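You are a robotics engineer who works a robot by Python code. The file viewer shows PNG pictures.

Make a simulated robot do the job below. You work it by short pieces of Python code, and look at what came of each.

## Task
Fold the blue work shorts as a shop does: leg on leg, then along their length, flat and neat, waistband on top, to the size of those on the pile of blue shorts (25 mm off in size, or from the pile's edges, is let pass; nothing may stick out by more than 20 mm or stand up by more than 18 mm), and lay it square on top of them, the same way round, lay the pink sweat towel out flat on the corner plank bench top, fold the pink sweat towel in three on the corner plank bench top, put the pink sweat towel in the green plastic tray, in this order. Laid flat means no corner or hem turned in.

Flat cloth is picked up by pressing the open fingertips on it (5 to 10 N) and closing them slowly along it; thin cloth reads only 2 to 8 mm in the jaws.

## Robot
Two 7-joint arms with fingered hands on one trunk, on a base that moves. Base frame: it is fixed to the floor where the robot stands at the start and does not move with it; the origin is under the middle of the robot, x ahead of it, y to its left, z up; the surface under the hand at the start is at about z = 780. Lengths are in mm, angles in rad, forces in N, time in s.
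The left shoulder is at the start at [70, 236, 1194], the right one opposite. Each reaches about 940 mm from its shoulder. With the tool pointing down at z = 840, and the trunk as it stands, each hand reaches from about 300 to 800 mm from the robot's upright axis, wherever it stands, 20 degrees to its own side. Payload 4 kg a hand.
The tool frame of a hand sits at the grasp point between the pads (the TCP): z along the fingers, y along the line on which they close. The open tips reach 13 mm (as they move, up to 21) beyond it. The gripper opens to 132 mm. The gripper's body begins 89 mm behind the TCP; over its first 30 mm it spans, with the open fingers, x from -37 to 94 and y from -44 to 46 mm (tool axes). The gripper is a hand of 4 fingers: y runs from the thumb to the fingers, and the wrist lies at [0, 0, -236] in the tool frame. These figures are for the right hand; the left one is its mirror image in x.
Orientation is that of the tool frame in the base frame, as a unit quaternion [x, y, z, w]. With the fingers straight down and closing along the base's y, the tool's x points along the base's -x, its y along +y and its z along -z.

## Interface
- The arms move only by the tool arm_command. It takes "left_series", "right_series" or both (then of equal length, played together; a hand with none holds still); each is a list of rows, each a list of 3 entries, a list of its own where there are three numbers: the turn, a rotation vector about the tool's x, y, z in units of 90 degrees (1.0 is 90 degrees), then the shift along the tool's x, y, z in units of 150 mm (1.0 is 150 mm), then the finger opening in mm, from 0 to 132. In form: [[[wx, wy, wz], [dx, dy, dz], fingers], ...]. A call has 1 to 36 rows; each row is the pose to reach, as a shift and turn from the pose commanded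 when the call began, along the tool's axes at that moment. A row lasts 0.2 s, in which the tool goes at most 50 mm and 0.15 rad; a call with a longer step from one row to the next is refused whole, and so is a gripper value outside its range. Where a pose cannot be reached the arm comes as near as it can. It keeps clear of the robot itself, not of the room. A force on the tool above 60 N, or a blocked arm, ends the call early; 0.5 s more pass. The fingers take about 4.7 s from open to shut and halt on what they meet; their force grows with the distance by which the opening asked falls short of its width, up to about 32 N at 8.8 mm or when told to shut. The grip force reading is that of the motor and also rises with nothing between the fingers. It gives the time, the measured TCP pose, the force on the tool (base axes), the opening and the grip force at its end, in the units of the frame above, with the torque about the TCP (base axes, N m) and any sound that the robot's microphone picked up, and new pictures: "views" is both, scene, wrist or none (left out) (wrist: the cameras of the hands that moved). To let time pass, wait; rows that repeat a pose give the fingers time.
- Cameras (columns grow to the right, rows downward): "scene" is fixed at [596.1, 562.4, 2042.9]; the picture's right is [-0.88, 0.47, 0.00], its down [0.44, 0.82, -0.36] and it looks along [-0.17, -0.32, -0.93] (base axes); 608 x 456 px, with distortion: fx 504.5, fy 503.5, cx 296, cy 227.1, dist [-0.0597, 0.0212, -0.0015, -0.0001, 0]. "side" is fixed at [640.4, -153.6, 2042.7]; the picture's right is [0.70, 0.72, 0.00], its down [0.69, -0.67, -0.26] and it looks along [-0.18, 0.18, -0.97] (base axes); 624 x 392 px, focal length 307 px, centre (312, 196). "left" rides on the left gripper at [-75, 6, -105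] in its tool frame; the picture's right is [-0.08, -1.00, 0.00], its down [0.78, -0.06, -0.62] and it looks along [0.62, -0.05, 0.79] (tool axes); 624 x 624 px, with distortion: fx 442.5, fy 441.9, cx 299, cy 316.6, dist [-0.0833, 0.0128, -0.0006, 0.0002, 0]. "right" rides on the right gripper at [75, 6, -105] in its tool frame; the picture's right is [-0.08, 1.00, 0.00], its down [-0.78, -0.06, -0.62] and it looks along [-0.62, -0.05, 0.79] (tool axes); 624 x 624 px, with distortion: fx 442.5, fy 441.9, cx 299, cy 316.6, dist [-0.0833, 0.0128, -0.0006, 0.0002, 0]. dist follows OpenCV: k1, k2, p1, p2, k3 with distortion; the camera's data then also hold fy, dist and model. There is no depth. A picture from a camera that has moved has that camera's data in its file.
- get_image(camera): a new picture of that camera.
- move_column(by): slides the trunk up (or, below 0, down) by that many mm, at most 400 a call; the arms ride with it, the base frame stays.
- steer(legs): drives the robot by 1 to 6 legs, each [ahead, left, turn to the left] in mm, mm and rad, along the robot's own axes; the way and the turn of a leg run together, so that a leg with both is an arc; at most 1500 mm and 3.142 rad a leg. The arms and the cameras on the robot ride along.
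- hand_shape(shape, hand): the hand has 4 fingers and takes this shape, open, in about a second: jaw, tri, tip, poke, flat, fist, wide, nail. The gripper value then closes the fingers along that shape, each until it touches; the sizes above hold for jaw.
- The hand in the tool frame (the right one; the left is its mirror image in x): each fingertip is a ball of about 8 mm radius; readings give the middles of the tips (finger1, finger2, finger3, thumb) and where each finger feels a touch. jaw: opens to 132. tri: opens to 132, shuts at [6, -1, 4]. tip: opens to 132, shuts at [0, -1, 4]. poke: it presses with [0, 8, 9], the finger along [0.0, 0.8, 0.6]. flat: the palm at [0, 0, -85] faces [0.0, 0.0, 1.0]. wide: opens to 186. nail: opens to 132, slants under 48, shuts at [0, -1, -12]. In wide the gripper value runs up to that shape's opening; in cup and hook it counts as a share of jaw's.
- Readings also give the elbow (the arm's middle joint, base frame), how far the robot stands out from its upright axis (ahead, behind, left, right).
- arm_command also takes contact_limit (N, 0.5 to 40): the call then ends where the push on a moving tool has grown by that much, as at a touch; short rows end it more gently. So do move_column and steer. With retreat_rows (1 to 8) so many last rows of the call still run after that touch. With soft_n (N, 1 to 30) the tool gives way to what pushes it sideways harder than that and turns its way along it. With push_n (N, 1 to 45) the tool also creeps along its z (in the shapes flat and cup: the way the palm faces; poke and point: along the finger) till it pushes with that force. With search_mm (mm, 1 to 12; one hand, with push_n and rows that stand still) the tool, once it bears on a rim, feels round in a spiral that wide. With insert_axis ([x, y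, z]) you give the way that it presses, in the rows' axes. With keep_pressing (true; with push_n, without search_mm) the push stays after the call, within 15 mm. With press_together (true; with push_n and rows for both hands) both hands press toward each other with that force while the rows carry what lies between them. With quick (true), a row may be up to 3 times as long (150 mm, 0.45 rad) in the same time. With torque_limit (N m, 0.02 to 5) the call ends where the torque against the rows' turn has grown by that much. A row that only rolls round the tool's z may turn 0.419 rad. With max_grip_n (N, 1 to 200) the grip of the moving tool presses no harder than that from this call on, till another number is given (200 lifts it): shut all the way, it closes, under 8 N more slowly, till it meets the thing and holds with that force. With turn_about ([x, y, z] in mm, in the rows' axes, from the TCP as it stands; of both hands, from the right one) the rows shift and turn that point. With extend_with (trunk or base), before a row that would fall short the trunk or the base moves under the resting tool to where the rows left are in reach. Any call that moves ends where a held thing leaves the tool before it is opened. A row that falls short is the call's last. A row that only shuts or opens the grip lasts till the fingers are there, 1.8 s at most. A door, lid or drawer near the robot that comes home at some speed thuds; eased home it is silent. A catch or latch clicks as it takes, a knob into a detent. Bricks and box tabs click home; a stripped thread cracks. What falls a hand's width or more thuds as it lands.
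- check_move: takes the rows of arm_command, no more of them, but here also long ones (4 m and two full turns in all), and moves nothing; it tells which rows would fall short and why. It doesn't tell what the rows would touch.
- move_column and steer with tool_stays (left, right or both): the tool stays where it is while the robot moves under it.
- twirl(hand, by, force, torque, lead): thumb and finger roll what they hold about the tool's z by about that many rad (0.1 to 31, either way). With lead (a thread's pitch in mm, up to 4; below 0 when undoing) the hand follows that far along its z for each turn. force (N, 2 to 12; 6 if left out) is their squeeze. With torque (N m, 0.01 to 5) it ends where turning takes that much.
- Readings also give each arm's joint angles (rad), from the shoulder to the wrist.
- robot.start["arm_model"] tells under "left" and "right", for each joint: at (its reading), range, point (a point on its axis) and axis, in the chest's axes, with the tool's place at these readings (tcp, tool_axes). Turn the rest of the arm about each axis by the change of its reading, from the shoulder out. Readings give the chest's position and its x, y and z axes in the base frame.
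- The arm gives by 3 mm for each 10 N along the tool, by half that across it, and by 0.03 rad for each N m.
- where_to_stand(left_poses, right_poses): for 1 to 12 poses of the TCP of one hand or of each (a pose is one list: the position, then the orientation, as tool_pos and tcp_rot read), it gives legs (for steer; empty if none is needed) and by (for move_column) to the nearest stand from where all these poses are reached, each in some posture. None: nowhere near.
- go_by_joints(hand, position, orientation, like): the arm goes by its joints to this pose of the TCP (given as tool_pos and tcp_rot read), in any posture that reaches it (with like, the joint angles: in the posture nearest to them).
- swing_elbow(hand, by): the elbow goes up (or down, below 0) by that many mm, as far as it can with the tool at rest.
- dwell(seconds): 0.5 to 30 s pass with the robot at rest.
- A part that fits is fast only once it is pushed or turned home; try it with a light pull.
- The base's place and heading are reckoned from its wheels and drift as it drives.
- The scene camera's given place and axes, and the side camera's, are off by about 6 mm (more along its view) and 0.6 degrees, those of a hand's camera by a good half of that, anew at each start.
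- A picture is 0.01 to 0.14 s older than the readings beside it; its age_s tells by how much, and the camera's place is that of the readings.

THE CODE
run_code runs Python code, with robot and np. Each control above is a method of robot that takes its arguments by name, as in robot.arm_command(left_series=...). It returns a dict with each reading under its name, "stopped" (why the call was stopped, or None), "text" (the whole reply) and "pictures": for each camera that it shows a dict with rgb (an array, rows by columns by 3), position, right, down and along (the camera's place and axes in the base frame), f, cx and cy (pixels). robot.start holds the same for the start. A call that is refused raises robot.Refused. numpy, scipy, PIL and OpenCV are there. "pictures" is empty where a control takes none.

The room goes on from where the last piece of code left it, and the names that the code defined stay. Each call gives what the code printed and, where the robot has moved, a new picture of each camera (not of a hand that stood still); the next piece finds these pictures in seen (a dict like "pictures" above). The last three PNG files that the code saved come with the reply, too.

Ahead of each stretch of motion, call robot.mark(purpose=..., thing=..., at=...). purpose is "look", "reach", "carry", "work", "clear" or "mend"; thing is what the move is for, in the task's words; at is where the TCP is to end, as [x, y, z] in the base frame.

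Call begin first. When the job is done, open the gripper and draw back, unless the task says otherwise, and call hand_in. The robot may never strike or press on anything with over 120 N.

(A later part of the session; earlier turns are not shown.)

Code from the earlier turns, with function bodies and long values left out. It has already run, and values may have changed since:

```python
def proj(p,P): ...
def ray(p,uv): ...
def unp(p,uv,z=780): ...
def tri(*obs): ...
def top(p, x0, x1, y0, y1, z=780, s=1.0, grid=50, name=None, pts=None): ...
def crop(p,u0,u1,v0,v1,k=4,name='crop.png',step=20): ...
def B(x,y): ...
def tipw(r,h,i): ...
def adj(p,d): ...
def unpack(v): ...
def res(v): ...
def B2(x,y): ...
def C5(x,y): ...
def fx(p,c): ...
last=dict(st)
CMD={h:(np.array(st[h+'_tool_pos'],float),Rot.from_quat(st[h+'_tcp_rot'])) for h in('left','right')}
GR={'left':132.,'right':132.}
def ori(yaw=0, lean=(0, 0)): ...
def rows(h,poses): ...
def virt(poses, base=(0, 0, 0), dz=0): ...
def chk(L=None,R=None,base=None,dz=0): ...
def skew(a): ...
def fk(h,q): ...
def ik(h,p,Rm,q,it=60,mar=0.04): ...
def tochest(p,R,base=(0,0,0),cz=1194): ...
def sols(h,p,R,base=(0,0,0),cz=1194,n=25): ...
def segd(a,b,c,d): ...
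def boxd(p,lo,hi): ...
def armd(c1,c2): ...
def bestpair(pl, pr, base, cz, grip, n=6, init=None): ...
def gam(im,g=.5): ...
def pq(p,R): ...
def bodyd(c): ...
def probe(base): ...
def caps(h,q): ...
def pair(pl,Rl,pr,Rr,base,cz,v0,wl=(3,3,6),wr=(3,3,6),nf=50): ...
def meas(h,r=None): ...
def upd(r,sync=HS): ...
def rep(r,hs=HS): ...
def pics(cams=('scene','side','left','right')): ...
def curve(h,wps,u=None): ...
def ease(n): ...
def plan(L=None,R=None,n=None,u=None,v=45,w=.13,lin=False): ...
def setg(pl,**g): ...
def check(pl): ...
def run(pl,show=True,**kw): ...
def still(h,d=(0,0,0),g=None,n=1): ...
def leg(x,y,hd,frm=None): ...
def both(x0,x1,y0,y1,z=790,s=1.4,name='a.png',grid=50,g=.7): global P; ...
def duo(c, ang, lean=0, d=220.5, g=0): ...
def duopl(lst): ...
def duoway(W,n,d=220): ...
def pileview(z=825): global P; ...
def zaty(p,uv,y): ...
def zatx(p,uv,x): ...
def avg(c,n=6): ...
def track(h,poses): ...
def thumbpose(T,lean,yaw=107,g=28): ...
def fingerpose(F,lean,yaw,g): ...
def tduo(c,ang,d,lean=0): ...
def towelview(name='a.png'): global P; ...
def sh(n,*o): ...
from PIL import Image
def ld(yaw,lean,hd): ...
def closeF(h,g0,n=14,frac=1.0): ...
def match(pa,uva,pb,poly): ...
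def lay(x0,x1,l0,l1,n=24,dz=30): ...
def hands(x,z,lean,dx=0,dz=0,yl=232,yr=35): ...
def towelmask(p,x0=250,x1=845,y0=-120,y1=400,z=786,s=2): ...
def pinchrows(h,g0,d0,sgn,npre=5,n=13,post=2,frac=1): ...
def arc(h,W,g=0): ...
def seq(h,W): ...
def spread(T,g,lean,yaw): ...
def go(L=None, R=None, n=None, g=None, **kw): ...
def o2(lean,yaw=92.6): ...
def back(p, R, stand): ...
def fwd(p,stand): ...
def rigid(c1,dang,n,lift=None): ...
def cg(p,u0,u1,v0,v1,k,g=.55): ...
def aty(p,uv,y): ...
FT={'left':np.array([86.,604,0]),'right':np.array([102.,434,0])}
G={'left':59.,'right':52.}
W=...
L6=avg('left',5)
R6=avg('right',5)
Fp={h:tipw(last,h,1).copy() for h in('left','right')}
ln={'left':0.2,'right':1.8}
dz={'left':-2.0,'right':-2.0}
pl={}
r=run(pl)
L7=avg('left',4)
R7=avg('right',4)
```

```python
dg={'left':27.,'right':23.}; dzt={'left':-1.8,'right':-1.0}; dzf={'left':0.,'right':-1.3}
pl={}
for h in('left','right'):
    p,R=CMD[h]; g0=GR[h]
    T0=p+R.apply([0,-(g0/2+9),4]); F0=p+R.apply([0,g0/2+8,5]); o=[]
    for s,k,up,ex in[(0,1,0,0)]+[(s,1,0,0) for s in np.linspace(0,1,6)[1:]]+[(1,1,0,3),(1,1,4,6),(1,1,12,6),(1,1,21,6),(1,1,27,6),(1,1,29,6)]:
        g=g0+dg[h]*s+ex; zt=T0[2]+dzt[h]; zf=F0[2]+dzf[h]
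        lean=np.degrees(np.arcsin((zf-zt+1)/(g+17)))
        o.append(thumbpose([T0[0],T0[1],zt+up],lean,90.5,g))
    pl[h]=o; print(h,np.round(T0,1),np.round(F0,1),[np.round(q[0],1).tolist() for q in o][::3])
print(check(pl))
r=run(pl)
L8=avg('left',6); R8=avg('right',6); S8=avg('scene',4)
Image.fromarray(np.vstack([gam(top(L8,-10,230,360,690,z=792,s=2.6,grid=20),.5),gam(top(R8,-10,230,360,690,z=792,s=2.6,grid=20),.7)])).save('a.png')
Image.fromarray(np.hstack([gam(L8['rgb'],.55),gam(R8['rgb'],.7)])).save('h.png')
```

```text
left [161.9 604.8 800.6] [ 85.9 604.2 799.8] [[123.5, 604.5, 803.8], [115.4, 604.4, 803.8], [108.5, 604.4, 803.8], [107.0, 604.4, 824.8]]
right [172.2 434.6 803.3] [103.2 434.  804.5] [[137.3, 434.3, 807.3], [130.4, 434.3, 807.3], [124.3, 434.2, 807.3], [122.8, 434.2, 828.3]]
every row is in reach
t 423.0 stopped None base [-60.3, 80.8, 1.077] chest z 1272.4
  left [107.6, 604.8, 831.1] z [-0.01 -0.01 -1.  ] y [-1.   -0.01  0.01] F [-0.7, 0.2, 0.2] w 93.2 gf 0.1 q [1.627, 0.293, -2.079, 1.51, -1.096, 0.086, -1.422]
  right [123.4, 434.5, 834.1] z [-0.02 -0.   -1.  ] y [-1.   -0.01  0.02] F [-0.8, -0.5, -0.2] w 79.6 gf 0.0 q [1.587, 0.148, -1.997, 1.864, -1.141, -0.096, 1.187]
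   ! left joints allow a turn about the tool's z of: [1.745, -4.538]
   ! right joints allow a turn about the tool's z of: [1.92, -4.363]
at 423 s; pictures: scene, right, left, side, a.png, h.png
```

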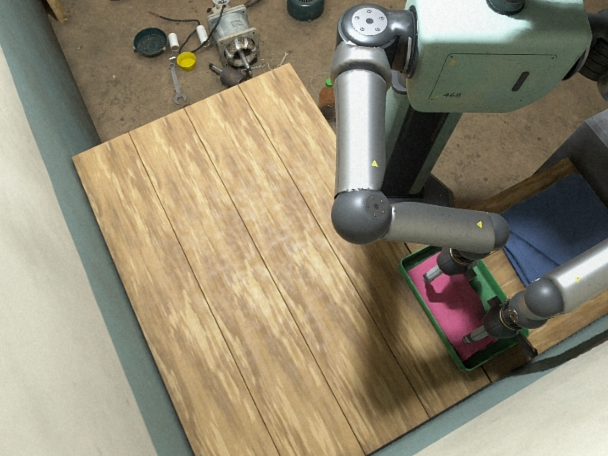

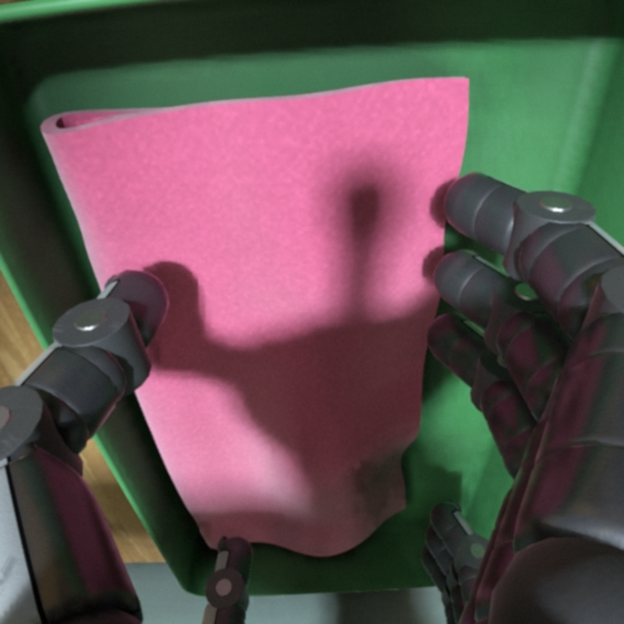

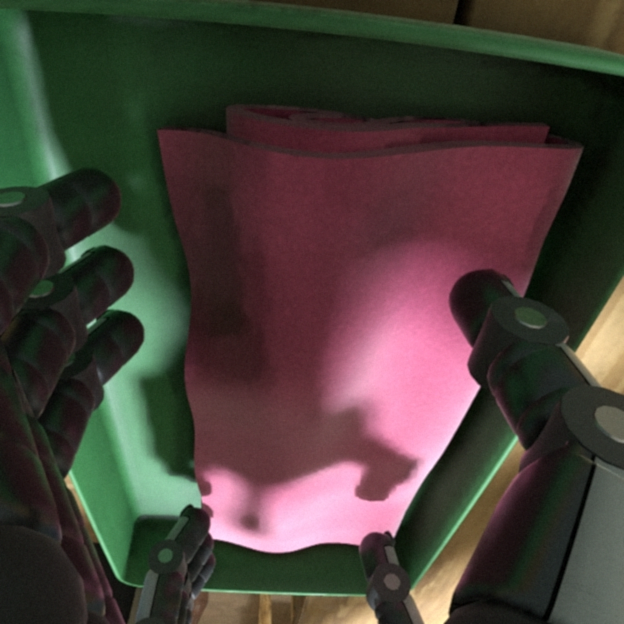

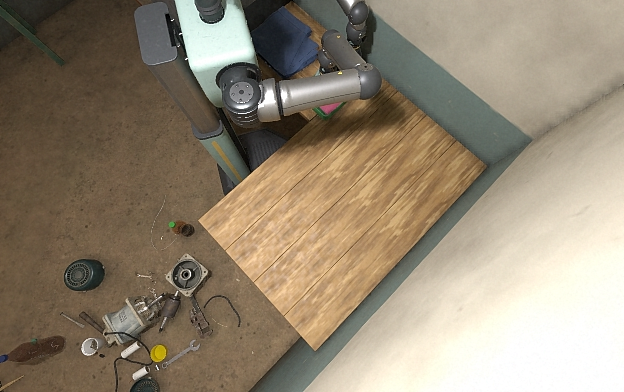

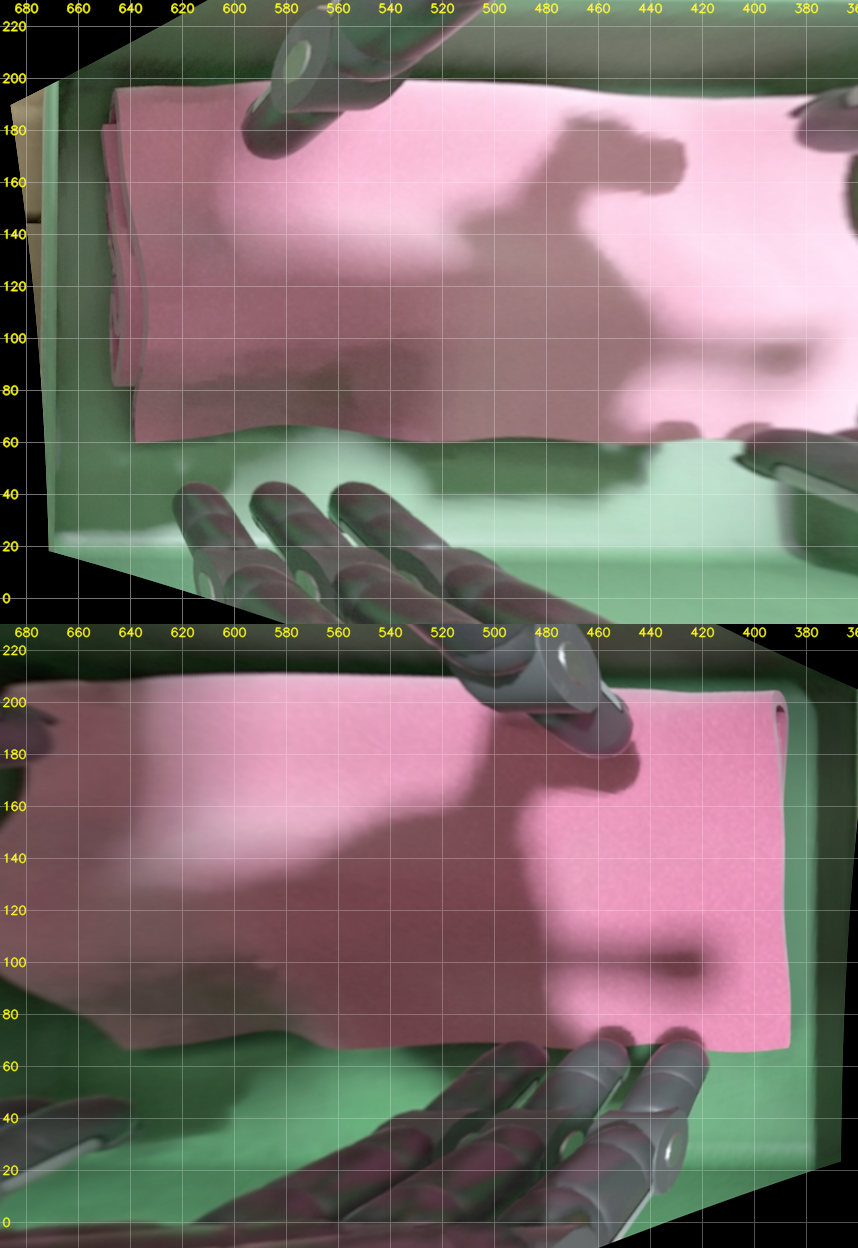

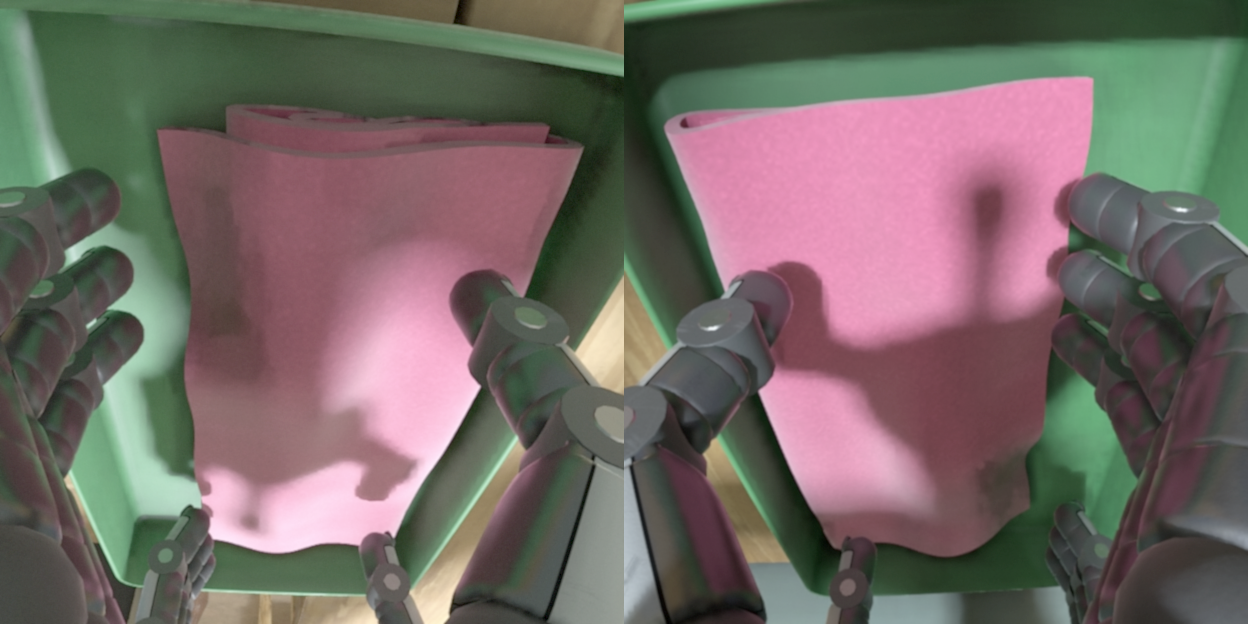

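```python
L8=avg('left',14); R8=avg('right',8)
Image.fromarray(np.vstack([cg(L8,150,450,85,185,5,.45),cg(L8,150,450,490,590,5,.9),cg(R8,150,450,420,590,5,.6)])).save('h.png')
print('right end from left cam',[aty(L8,uv,396) for uv in[(215,540),(245,548),(280,552),(325,544),(358,545)]])
print('left end from right cam',[aty(R8,uv,637) for uv in[(208,546),(262,545),(290,551),(320,556),(350,548),(380,524),(404,510)]])
print([np.round(unp(L8,uv,792)[0],0).tolist() for uv in[(159,131),(227,110),(292,115),(547,126),(582,146)]])
# contrast-stretched top view
def st(p,lo,hi):
    t=top(p,30,220,370,670,z=798,s=3.4,grid=20).astype(float); t=np.log(t[...,0]+5); 
    return (np.clip((t-np.log(lo))/(np.log(hi)-np.log(lo)),0,1)*255).astype(np.uint8)
S8=avg('scene',10)
Image.fromarray(np.vstack([st(L8,50,260),st(R8,60,260)])).save('a.png')
Image.fromarray(gam(top(S8,0,220,350,690,z=792,s=3,grid=20),.7)).save('crop.png')
```

```text
right end from left cam [[71.6, 396.0, 808.6], [91.0, 396.0, 812.5], [113.0, 396.0, 813.7], [141.5, 396.0, 807.2], [162.9, 396.0, 806.9]]
left end from right cam [[194.5, 637.0, 813.2], [160.2, 637.0, 813.9], [142.6, 637.0, 818.5], [124.3, 637.0, 822.5], [105.7, 637.0, 818.6], [85.1, 637.0, 804.5], [68.1, 637.0, 796.1]]
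[[60.0, 637.0, 792.0], [82.0, 645.0, 792.0], [102.0, 645.0, 792.0], [181.0, 650.0, 792.0], [195.0, 646.0, 792.0]]
at 423 s; pictures: h.png, a.png, crop.png
```

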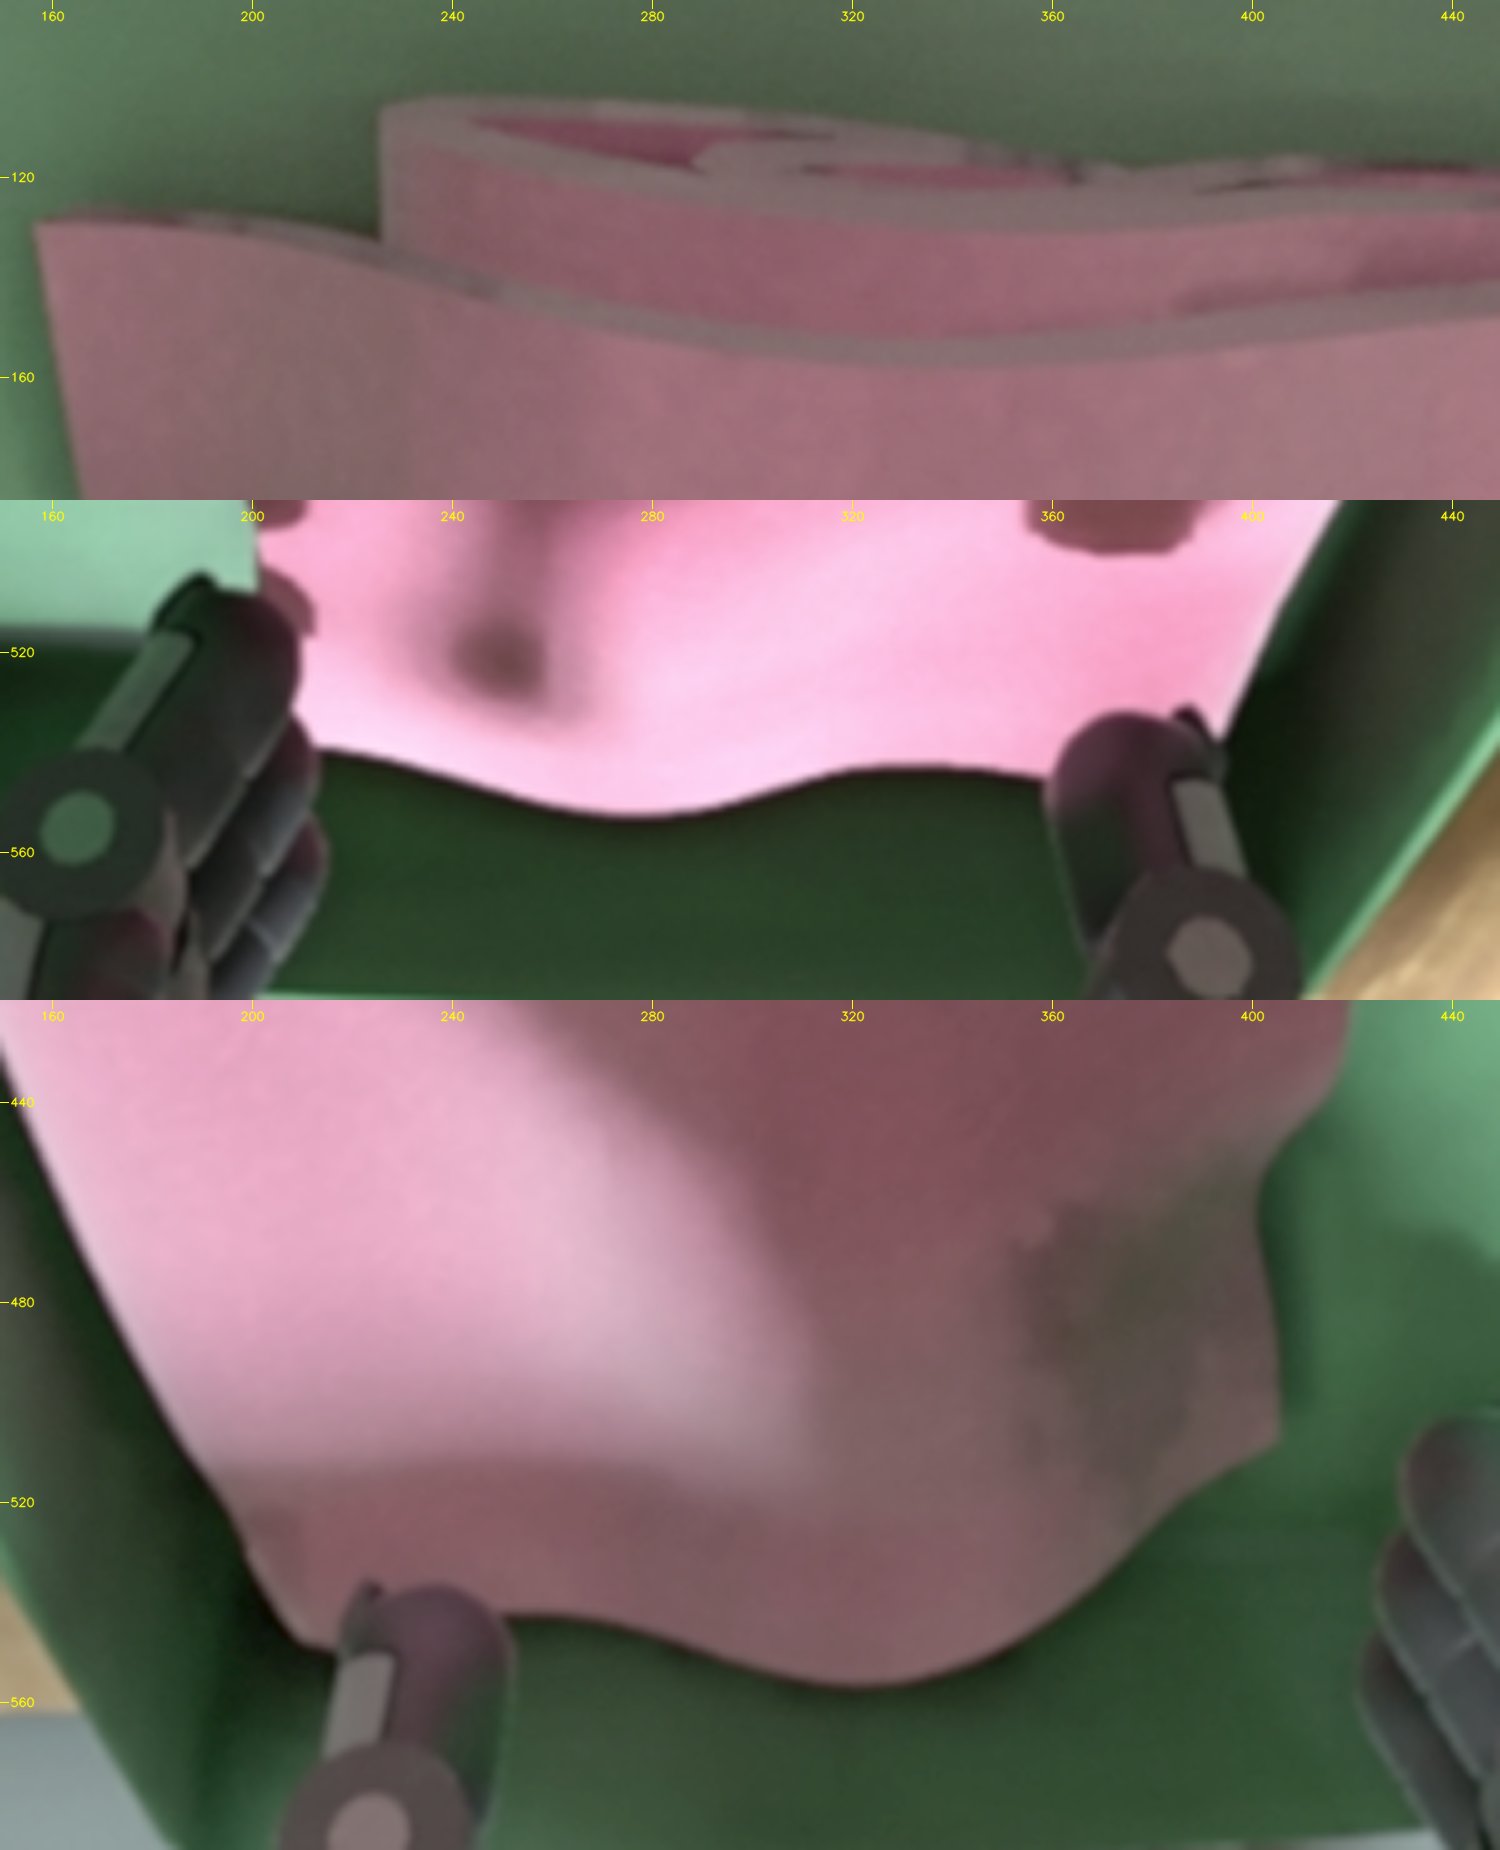

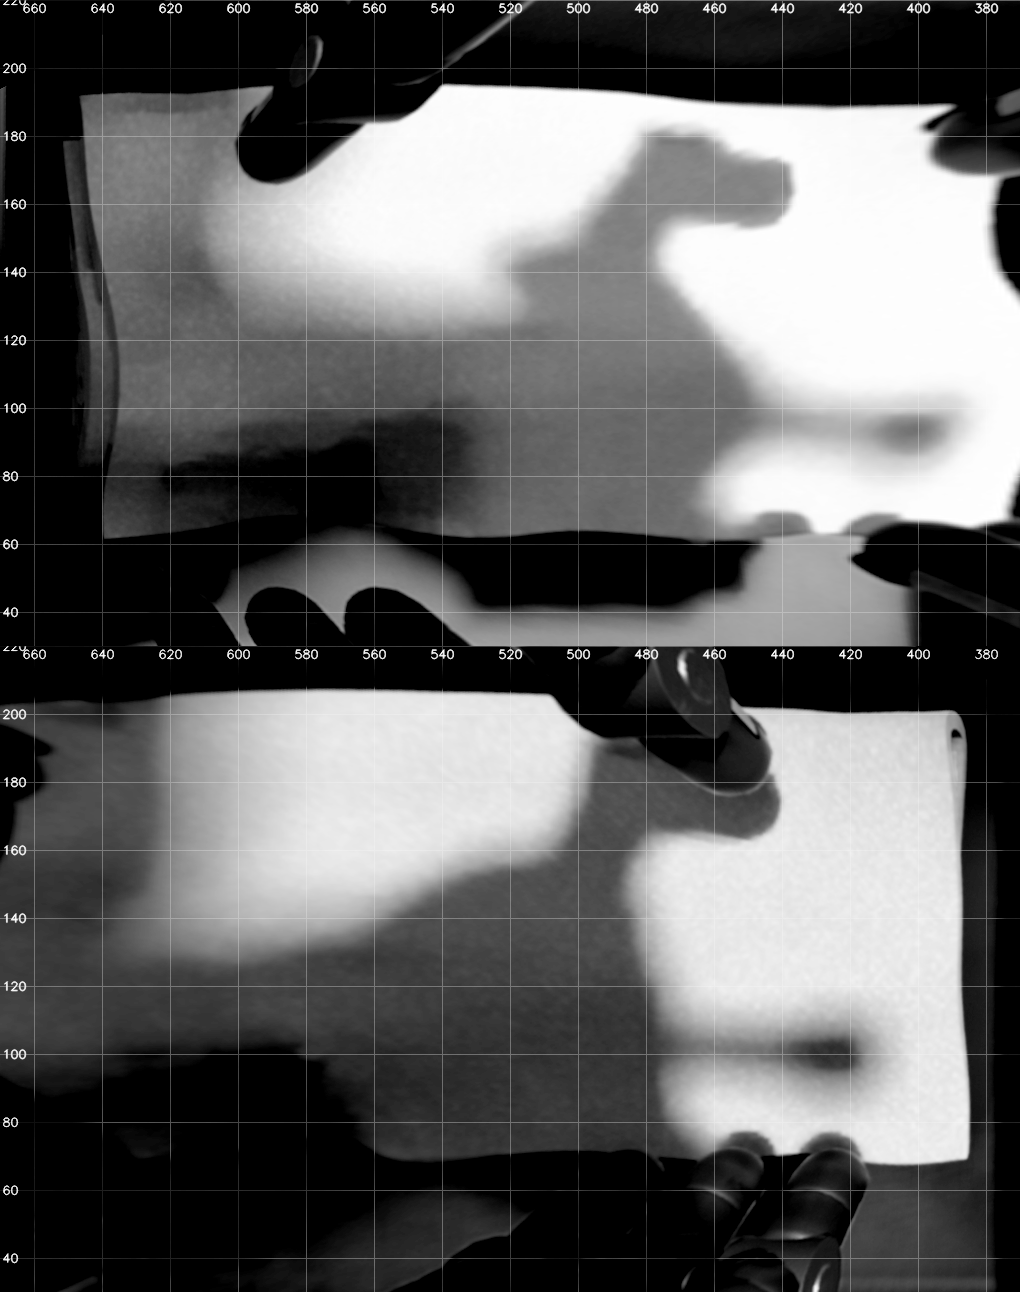

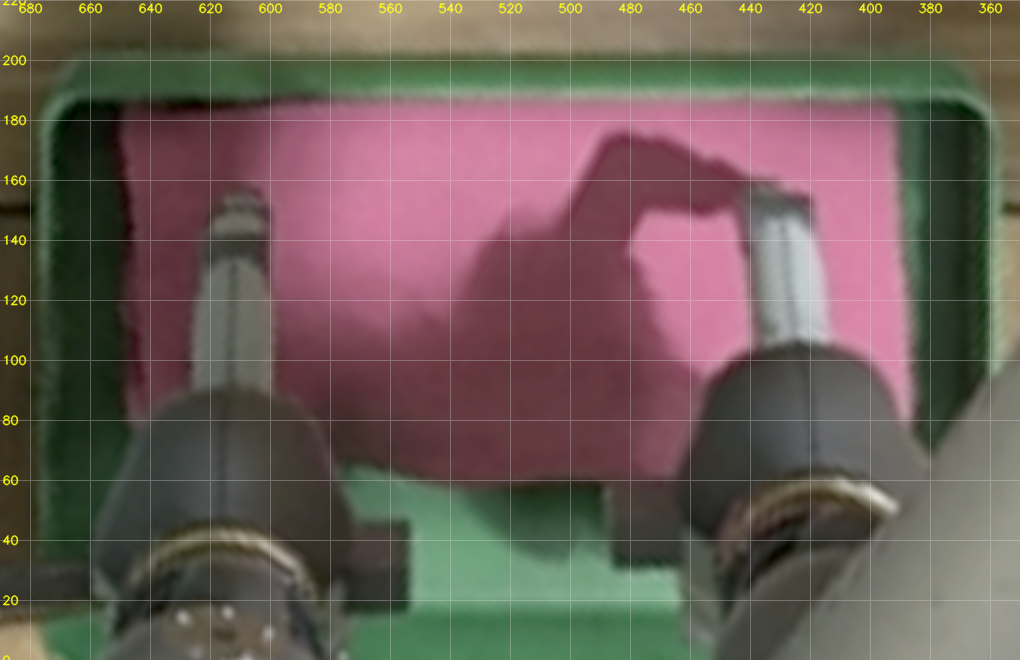

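```python
robot.mark(purpose='work',thing='pink sweat towel',at=[142,608,812])
g1=52.
W=[fingerpose([85,606,838],-1,90.5,g1+14),fingerpose([105,608,832],-1,90.5,g1),fingerpose([107,608,811],-1,90.5,g1)]
pl=plan(L=W,n=12)
g0=GR['left']; pl['left']=[(p,R,float(max(g1,g0-5.5*(i+1)))) for i,(p,R,g) in enumerate(pl['left'])]
print([(np.round(p+R.apply([0,g/2+8,5]),0).tolist(),np.round(p+R.apply([0,-g/2-9,4]),0).tolist()) for p,R,g in pl['left']])
print(check(pl))
```

```text
[([58.0, 604.0, 831.0], [162.0, 605.0, 831.0]), ([64.0, 604.0, 834.0], [162.0, 605.0, 834.0]), ([71.0, 605.0, 836.0], [163.0, 606.0, 837.0]), ([78.0, 605.0, 838.0], [165.0, 606.0, 840.0]), ([86.0, 606.0, 838.0], [168.0, 607.0, 840.0]), ([96.0, 607.0, 836.0], [172.0, 608.0, 839.0]), ([104.0, 608.0, 833.0], [174.0, 609.0, 835.0]), ([106.0, 608.0, 829.0], [175.0, 609.0, 831.0]), ([106.0, 608.0, 824.0], [175.0, 609.0, 827.0]), ([107.0, 608.0, 819.0], [176.0, 609.0, 821.0]), ([107.0, 608.0, 815.0], [176.0, 609.0, 817.0]), ([107.0, 608.0, 811.0], [176.0, 609.0, 813.0])]
every row is in reach
at 423 s; pictures: scene, side
```

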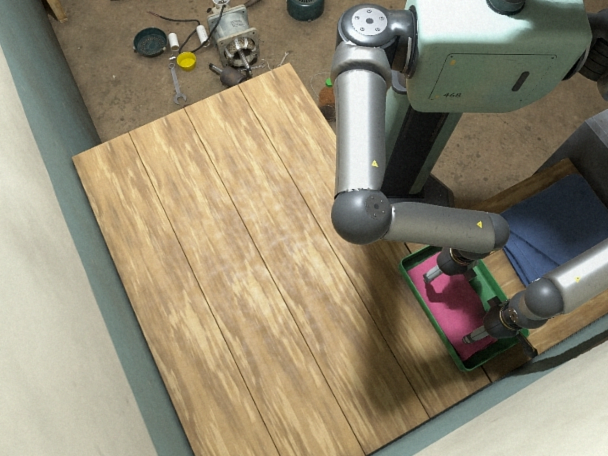

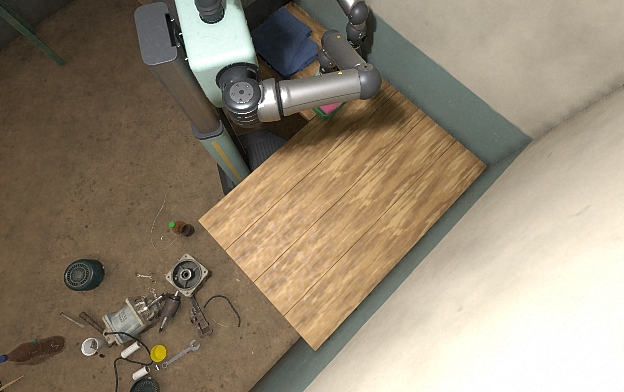

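```python
g1=36.
W=[fingerpose([80,606,838],-1,90.5,g1+28),fingerpose([104,608,832],-1,90.5,g1+6),fingerpose([108,608,809],-1,90.5,g1)]
pl=plan(L=W,n=14)
g0=GR['left']; pl['left']=[(p,R,float(max(g1,g0-5.5*(i+1)))) for i,(p,R,g) in enumerate(pl['left'])]
tp=[(np.round(p+R.apply([0,g/2+8,5]),0).tolist(),np.round(p+R.apply([0,-g/2-9,4]),0).tolist()) for p,R,g in pl['left']]
print(tp); assert max(t[1][0] for t in tp)<169
print(check(pl))
r=run(pl)
if not r['stopped']:
    r=run({'left':still('left',n=6)},push_n=9)
    print([np.round(tipw(last,'left',i),1) for i in range(4)])
    p,R=CMD['left']
    r=run({'left':[(p+np.array([0,0,26*s]),R,g1) for s in ease(4)]})
L9=avg('left',8); R9=avg('right',6)
Image.fromarray(np.vstack([cg(L9,50,450,85,185,4,.45),cg(R9,100,500,420,600,4,.6)])).save('h.png')
```

```text
[([57.0, 604.0, 831.0], [161.0, 605.0, 831.0]), ([62.0, 605.0, 834.0], [160.0, 605.0, 834.0]), ([68.0, 605.0, 836.0], [160.0, 606.0, 837.0]), ([74.0, 605.0, 838.0], [161.0, 606.0, 839.0]), ([80.0, 606.0, 838.0], [162.0, 607.0, 840.0]), ([88.0, 607.0, 837.0], [164.0, 608.0, 839.0]), ([96.0, 608.0, 834.0], [167.0, 608.0, 837.0]), ([101.0, 608.0, 832.0], [166.0, 609.0, 834.0]), ([104.0, 608.0, 828.0], [164.0, 609.0, 830.0]), ([107.0, 608.0, 824.0], [161.0, 608.0, 826.0]), ([108.0, 608.0, 820.0], [161.0, 608.0, 822.0]), ([108.0, 608.0, 816.0], [161.0, 608.0, 818.0]), ([108.0, 608.0, 812.0], [161.0, 608.0, 814.0]), ([108.0, 608.0, 809.0], [161.0, 608.0, 811.0])]
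every row is in reach
t 426.2 stopped None base [-60.3, 80.8, 1.077] chest z 1272.5
  left [135.4, 608.6, 814.4] z [ 0.02 -0.   -1.  ] y [-1.   -0.   -0.02] F [-0.5, 0.1, 3.2] w 36.4 gf 0.1 q [1.583, 0.234, -2.077, 1.403, -1.056, 0.091, -1.454]
   ! left joints allow a turn about the tool's z of: [1.745, -4.712]
t 427.7 stopped None base [-60.3, 80.8, 1.077] chest z 1272.4
  left [135.8, 608.6, 812.4] z [ 0.01 -0.   -1.  ] y [-1.   -0.   -0.01] F [-0.5, 0.7, 9.3] w 36.0 gf 0.1 q [1.578, 0.229, -2.079, 1.395, -1.056, 0.089, -1.456]
   ! left_mean force: [0.02, 0.59, 6.47]
   ! right_mean force: [-0.77, -0.53, -0.1]
   ! left joints allow a turn about the tool's z of: [1.745, -4.712]
[array([110.1, 630.8, 807.2]), array([109.7, 608.7, 807.3]), array([110.4, 585.6, 806. ]), array([162.4, 608.9, 809.1])]
t 428.7 stopped None base [-60.3, 80.8, 1.077] chest z 1272.3
  left [135.2, 608.3, 834.7] z [ 0.02 -0.   -1.  ] y [-1.   -0.01 -0.02] F [-0.5, 0.3, 0.0] w 37.1 gf 0.0 q [1.616, 0.25, -2.058, 1.442, -1.086, 0.101, -1.438]
   ! left joints allow a turn about the tool's z of: [1.745, -4.538]
at 429 s; pictures: scene, left, side, h.png
```

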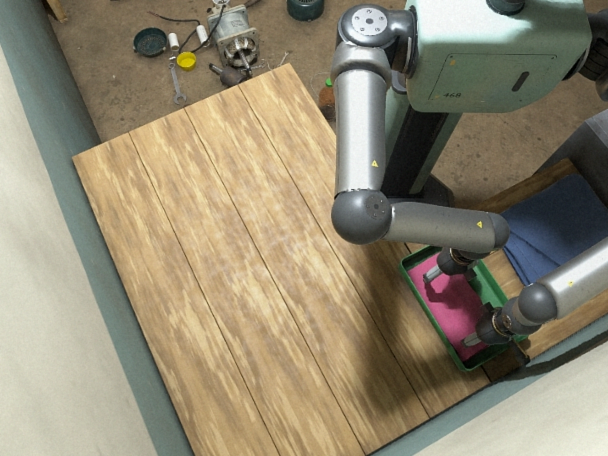

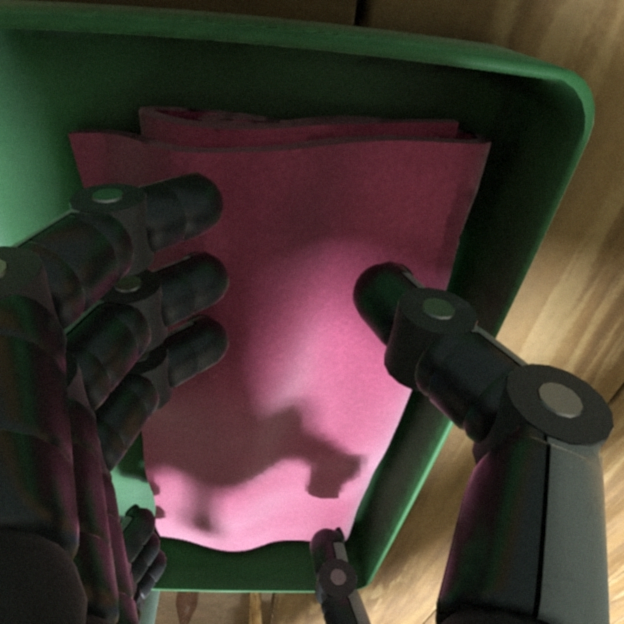

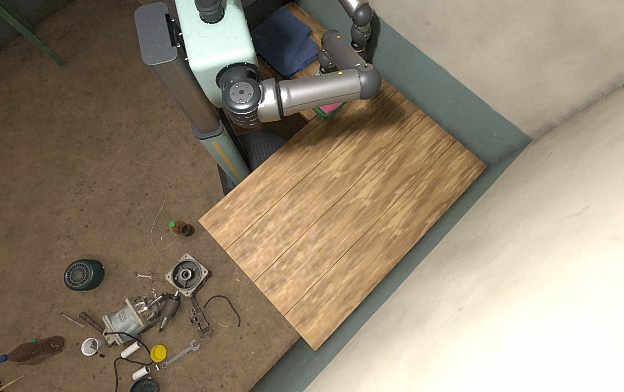

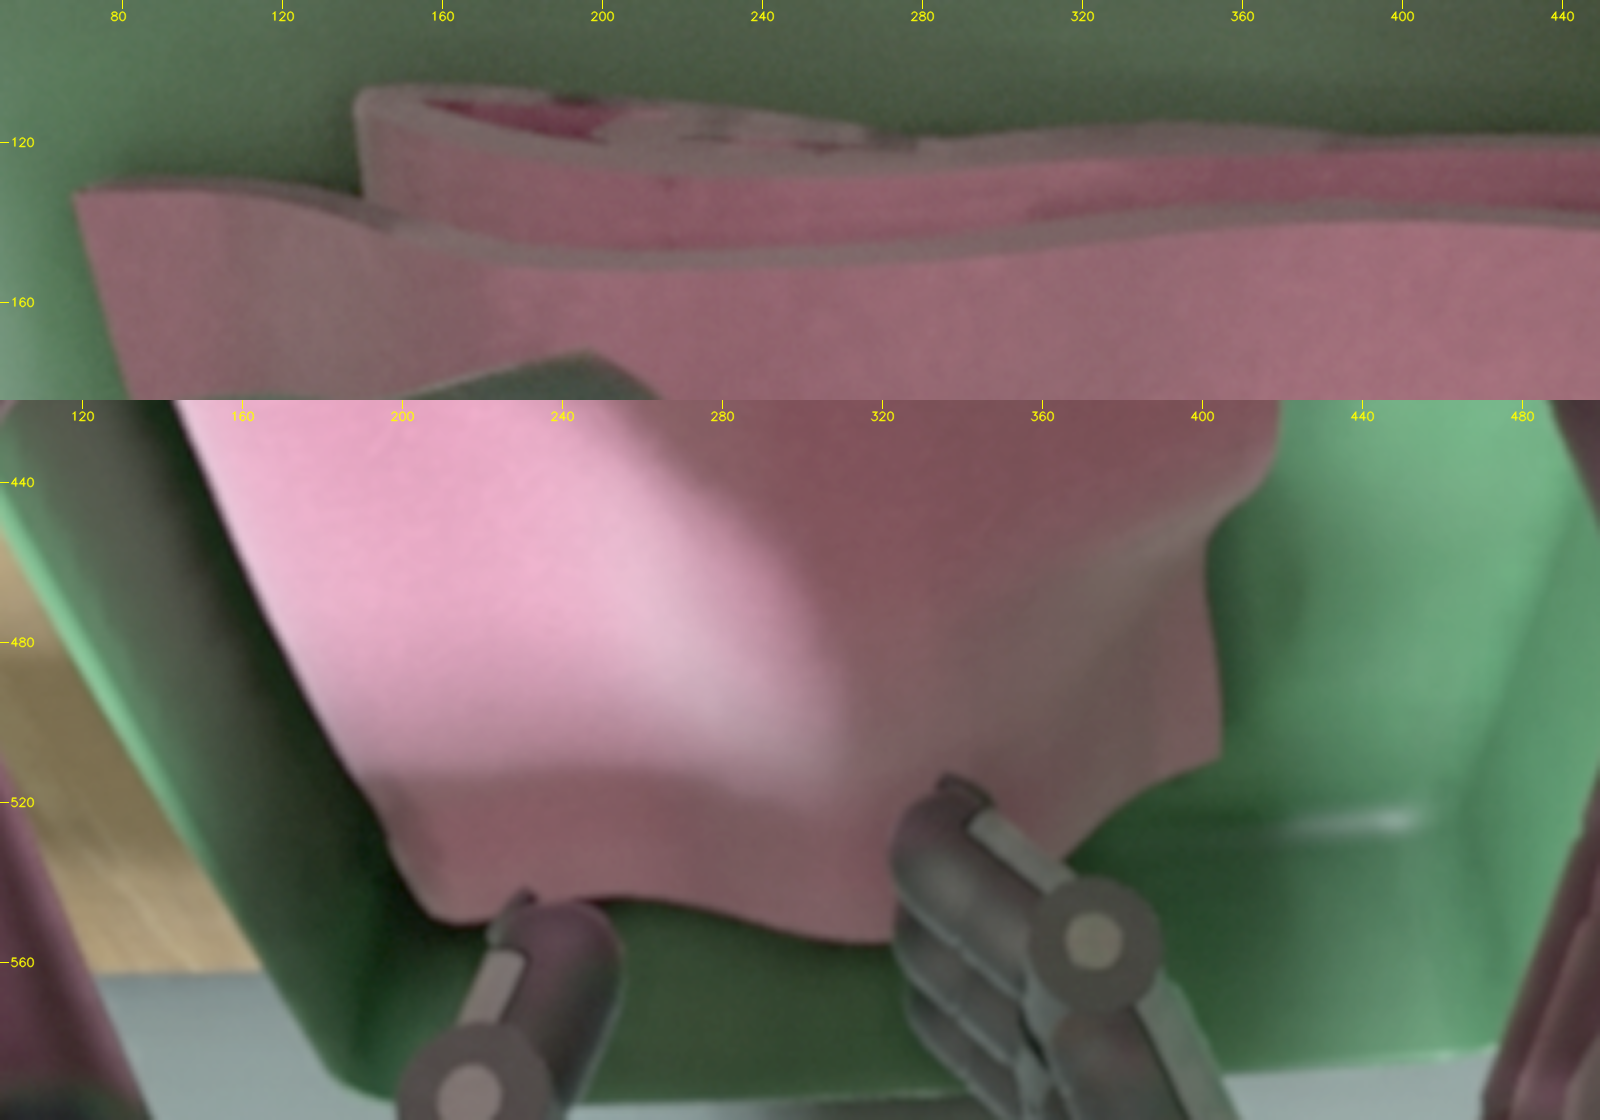

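```python
pL,RL=CMD['left']; pR,RR=CMD['right']
WL=[(pL+[-6,-8,60],RL,60.),(np.array([40.,520,975]),ori(80,(0,0)),110.),(np.array([-70.,440,1010]),ori(70,(0,0)),130.)]
WR=[(pR+[4,-4,60],RR,88.),(np.array([185.,380,975]),ori(80,(0,0)),120.),(np.array([250.,320,1010]),ori(70,(0,0)),130.)]
pl=plan(L=WL,R=WR,n=18)
for h in pl:
    g0=GR[h]; k=0 if h=='left' else 4
    pl[h]=[(p,R,float(min(130,g0+5.5*max(0,i+1-max(k,2))))) for i,(p,R,g) in enumerate(pl[h])]
    print(h,[np.round(np.r_[p,g],0).tolist() for p,R,g in pl[h]])
print(check(pl))
```

```text
left [[136.0, 608.0, 850.0, 36.0], [135.0, 607.0, 864.0, 36.0], [133.0, 605.0, 881.0, 42.0], [130.0, 601.0, 897.0, 47.0], [125.0, 596.0, 911.0, 52.0], [115.0, 586.0, 925.0, 58.0], [101.0, 572.0, 939.0, 64.0], [83.0, 557.0, 952.0, 69.0], [64.0, 540.0, 963.0, 74.0], [45.0, 524.0, 972.0, 80.0], [28.0, 511.0, 981.0, 86.0], [11.0, 497.0, 988.0, 91.0], [-6.0, 485.0, 994.0, 96.0], [-22.0, 473.0, 1000.0, 102.0], [-37.0, 463.0, 1004.0, 108.0], [-50.0, 454.0, 1007.0, 113.0], [-61.0, 446.0, 1009.0, 118.0], [-70.0, 440.0, 1010.0, 124.0]]
right [[123.0, 434.0, 845.0, 81.0], [123.0, 434.0, 856.0, 81.0], [124.0, 433.0, 869.0, 81.0], [125.0, 432.0, 883.0, 81.0], [127.0, 430.0, 897.0, 86.0], [131.0, 427.0, 911.0, 92.0], [138.0, 420.0, 925.0, 98.0], [148.0, 412.0, 940.0, 103.0], [160.0, 401.0, 953.0, 108.0], [173.0, 390.0, 965.0, 114.0], [185.0, 380.0, 975.0, 120.0], [196.0, 370.0, 983.0, 125.0], [207.0, 360.0, 991.0, 130.0], [217.0, 350.0, 997.0, 130.0], [227.0, 341.0, 1002.0, 130.0], [236.0, 333.0, 1006.0, 130.0], [244.0, 326.0, 1008.0, 130.0], [250.0, 320.0, 1010.0, 130.0]]
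left hand would fall short: row 17, 18 (row 17: joint 4, 5 at its end (1 is at the shoulder); short by 16.0 mm and 0.017 rad; the last pose is in reach with the trunk moved by 100.0 mm; with extend_with the robot looks for a place from which the rows are in reach)
at 429 s; pictures: scene, side
```

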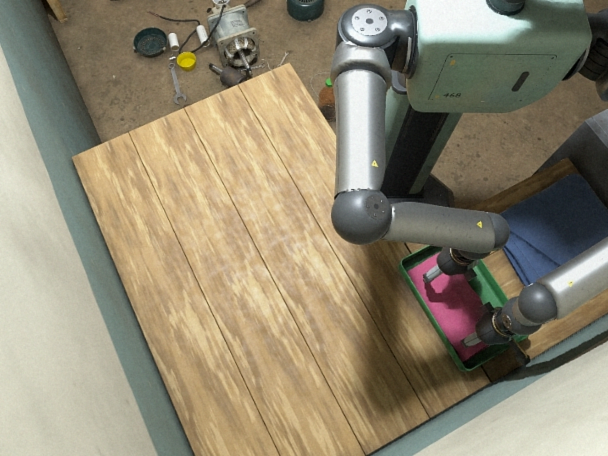

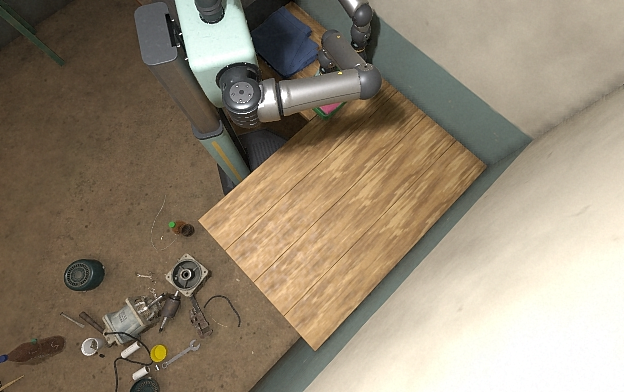

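```python
WL=[(pL+[-6,-8,60],RL,60.),(np.array([70.,545,955]),ori(84,(0,0)),110.),(np.array([-10.,480,985]),ori(76,(0,0)),130.)]
WR=[(pR+[4,-4,60],RR,88.),(np.array([175.,390,960]),ori(84,(0,0)),120.),(np.array([235.,335,990]),ori(76,(0,0)),130.)]
pl=plan(L=WL,R=WR,n=18)
for h in pl:
    g0=GR[h]; k=2 if h=='left' else 5
    pl[h]=[(p,R,float(min(124,g0+5.5*max(0,i+1-k)))) for i,(p,R,g) in enumerate(pl[h])]
c=check(pl); print(c)
if 'every row' in c:
    robot.mark(purpose='clear',thing='pink sweat towel',at=[-10,480,985])
    r=run(pl)
    S10=avg('scene',10); D10=avg('side',10); L10=avg('left',4)
    Image.fromarray(gam(np.hstack([top(S10,-420,260,320,720,z=795,s=1.6,grid=50),top(D10,-420,260,320,720,z=795,s=1.6,grid=50)]),.7)).save('a.png')
    Image.fromarray(gam(top(S10,0,220,350,690,z=797,s=3,grid=20),.7)).save('crop.png')
```

```text
every row is in reach
t 433.4 stopped None base [-60.3, 80.8, 1.077] chest z 1271.8
  left [-11.7, 478.7, 980.2] z [ 0.  0. -1.] y [-0.97  0.24 -0.  ] F [-0.7, -0.1, -0.4] w 123.8 gf 0.0 q [1.986, 0.618, -1.958, 2.36, -1.236, 0.131, -1.185]
  right [234.4, 335.5, 989.2] z [ 0. -0. -1.] y [-0.97  0.24 -0.  ] F [-0.5, -0.3, -0.2] w 124.1 gf 0.0 q [2.023, 0.609, -1.958, 2.391, -1.227, 0.164, 1.487]
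   ! left joints allow a turn about the tool's z of: [1.745, -4.189]
   ! right joints allow a turn about the tool's z of: [1.396, -4.538]
at 433 s; pictures: scene, right, left, side, a.png, crop.png
```

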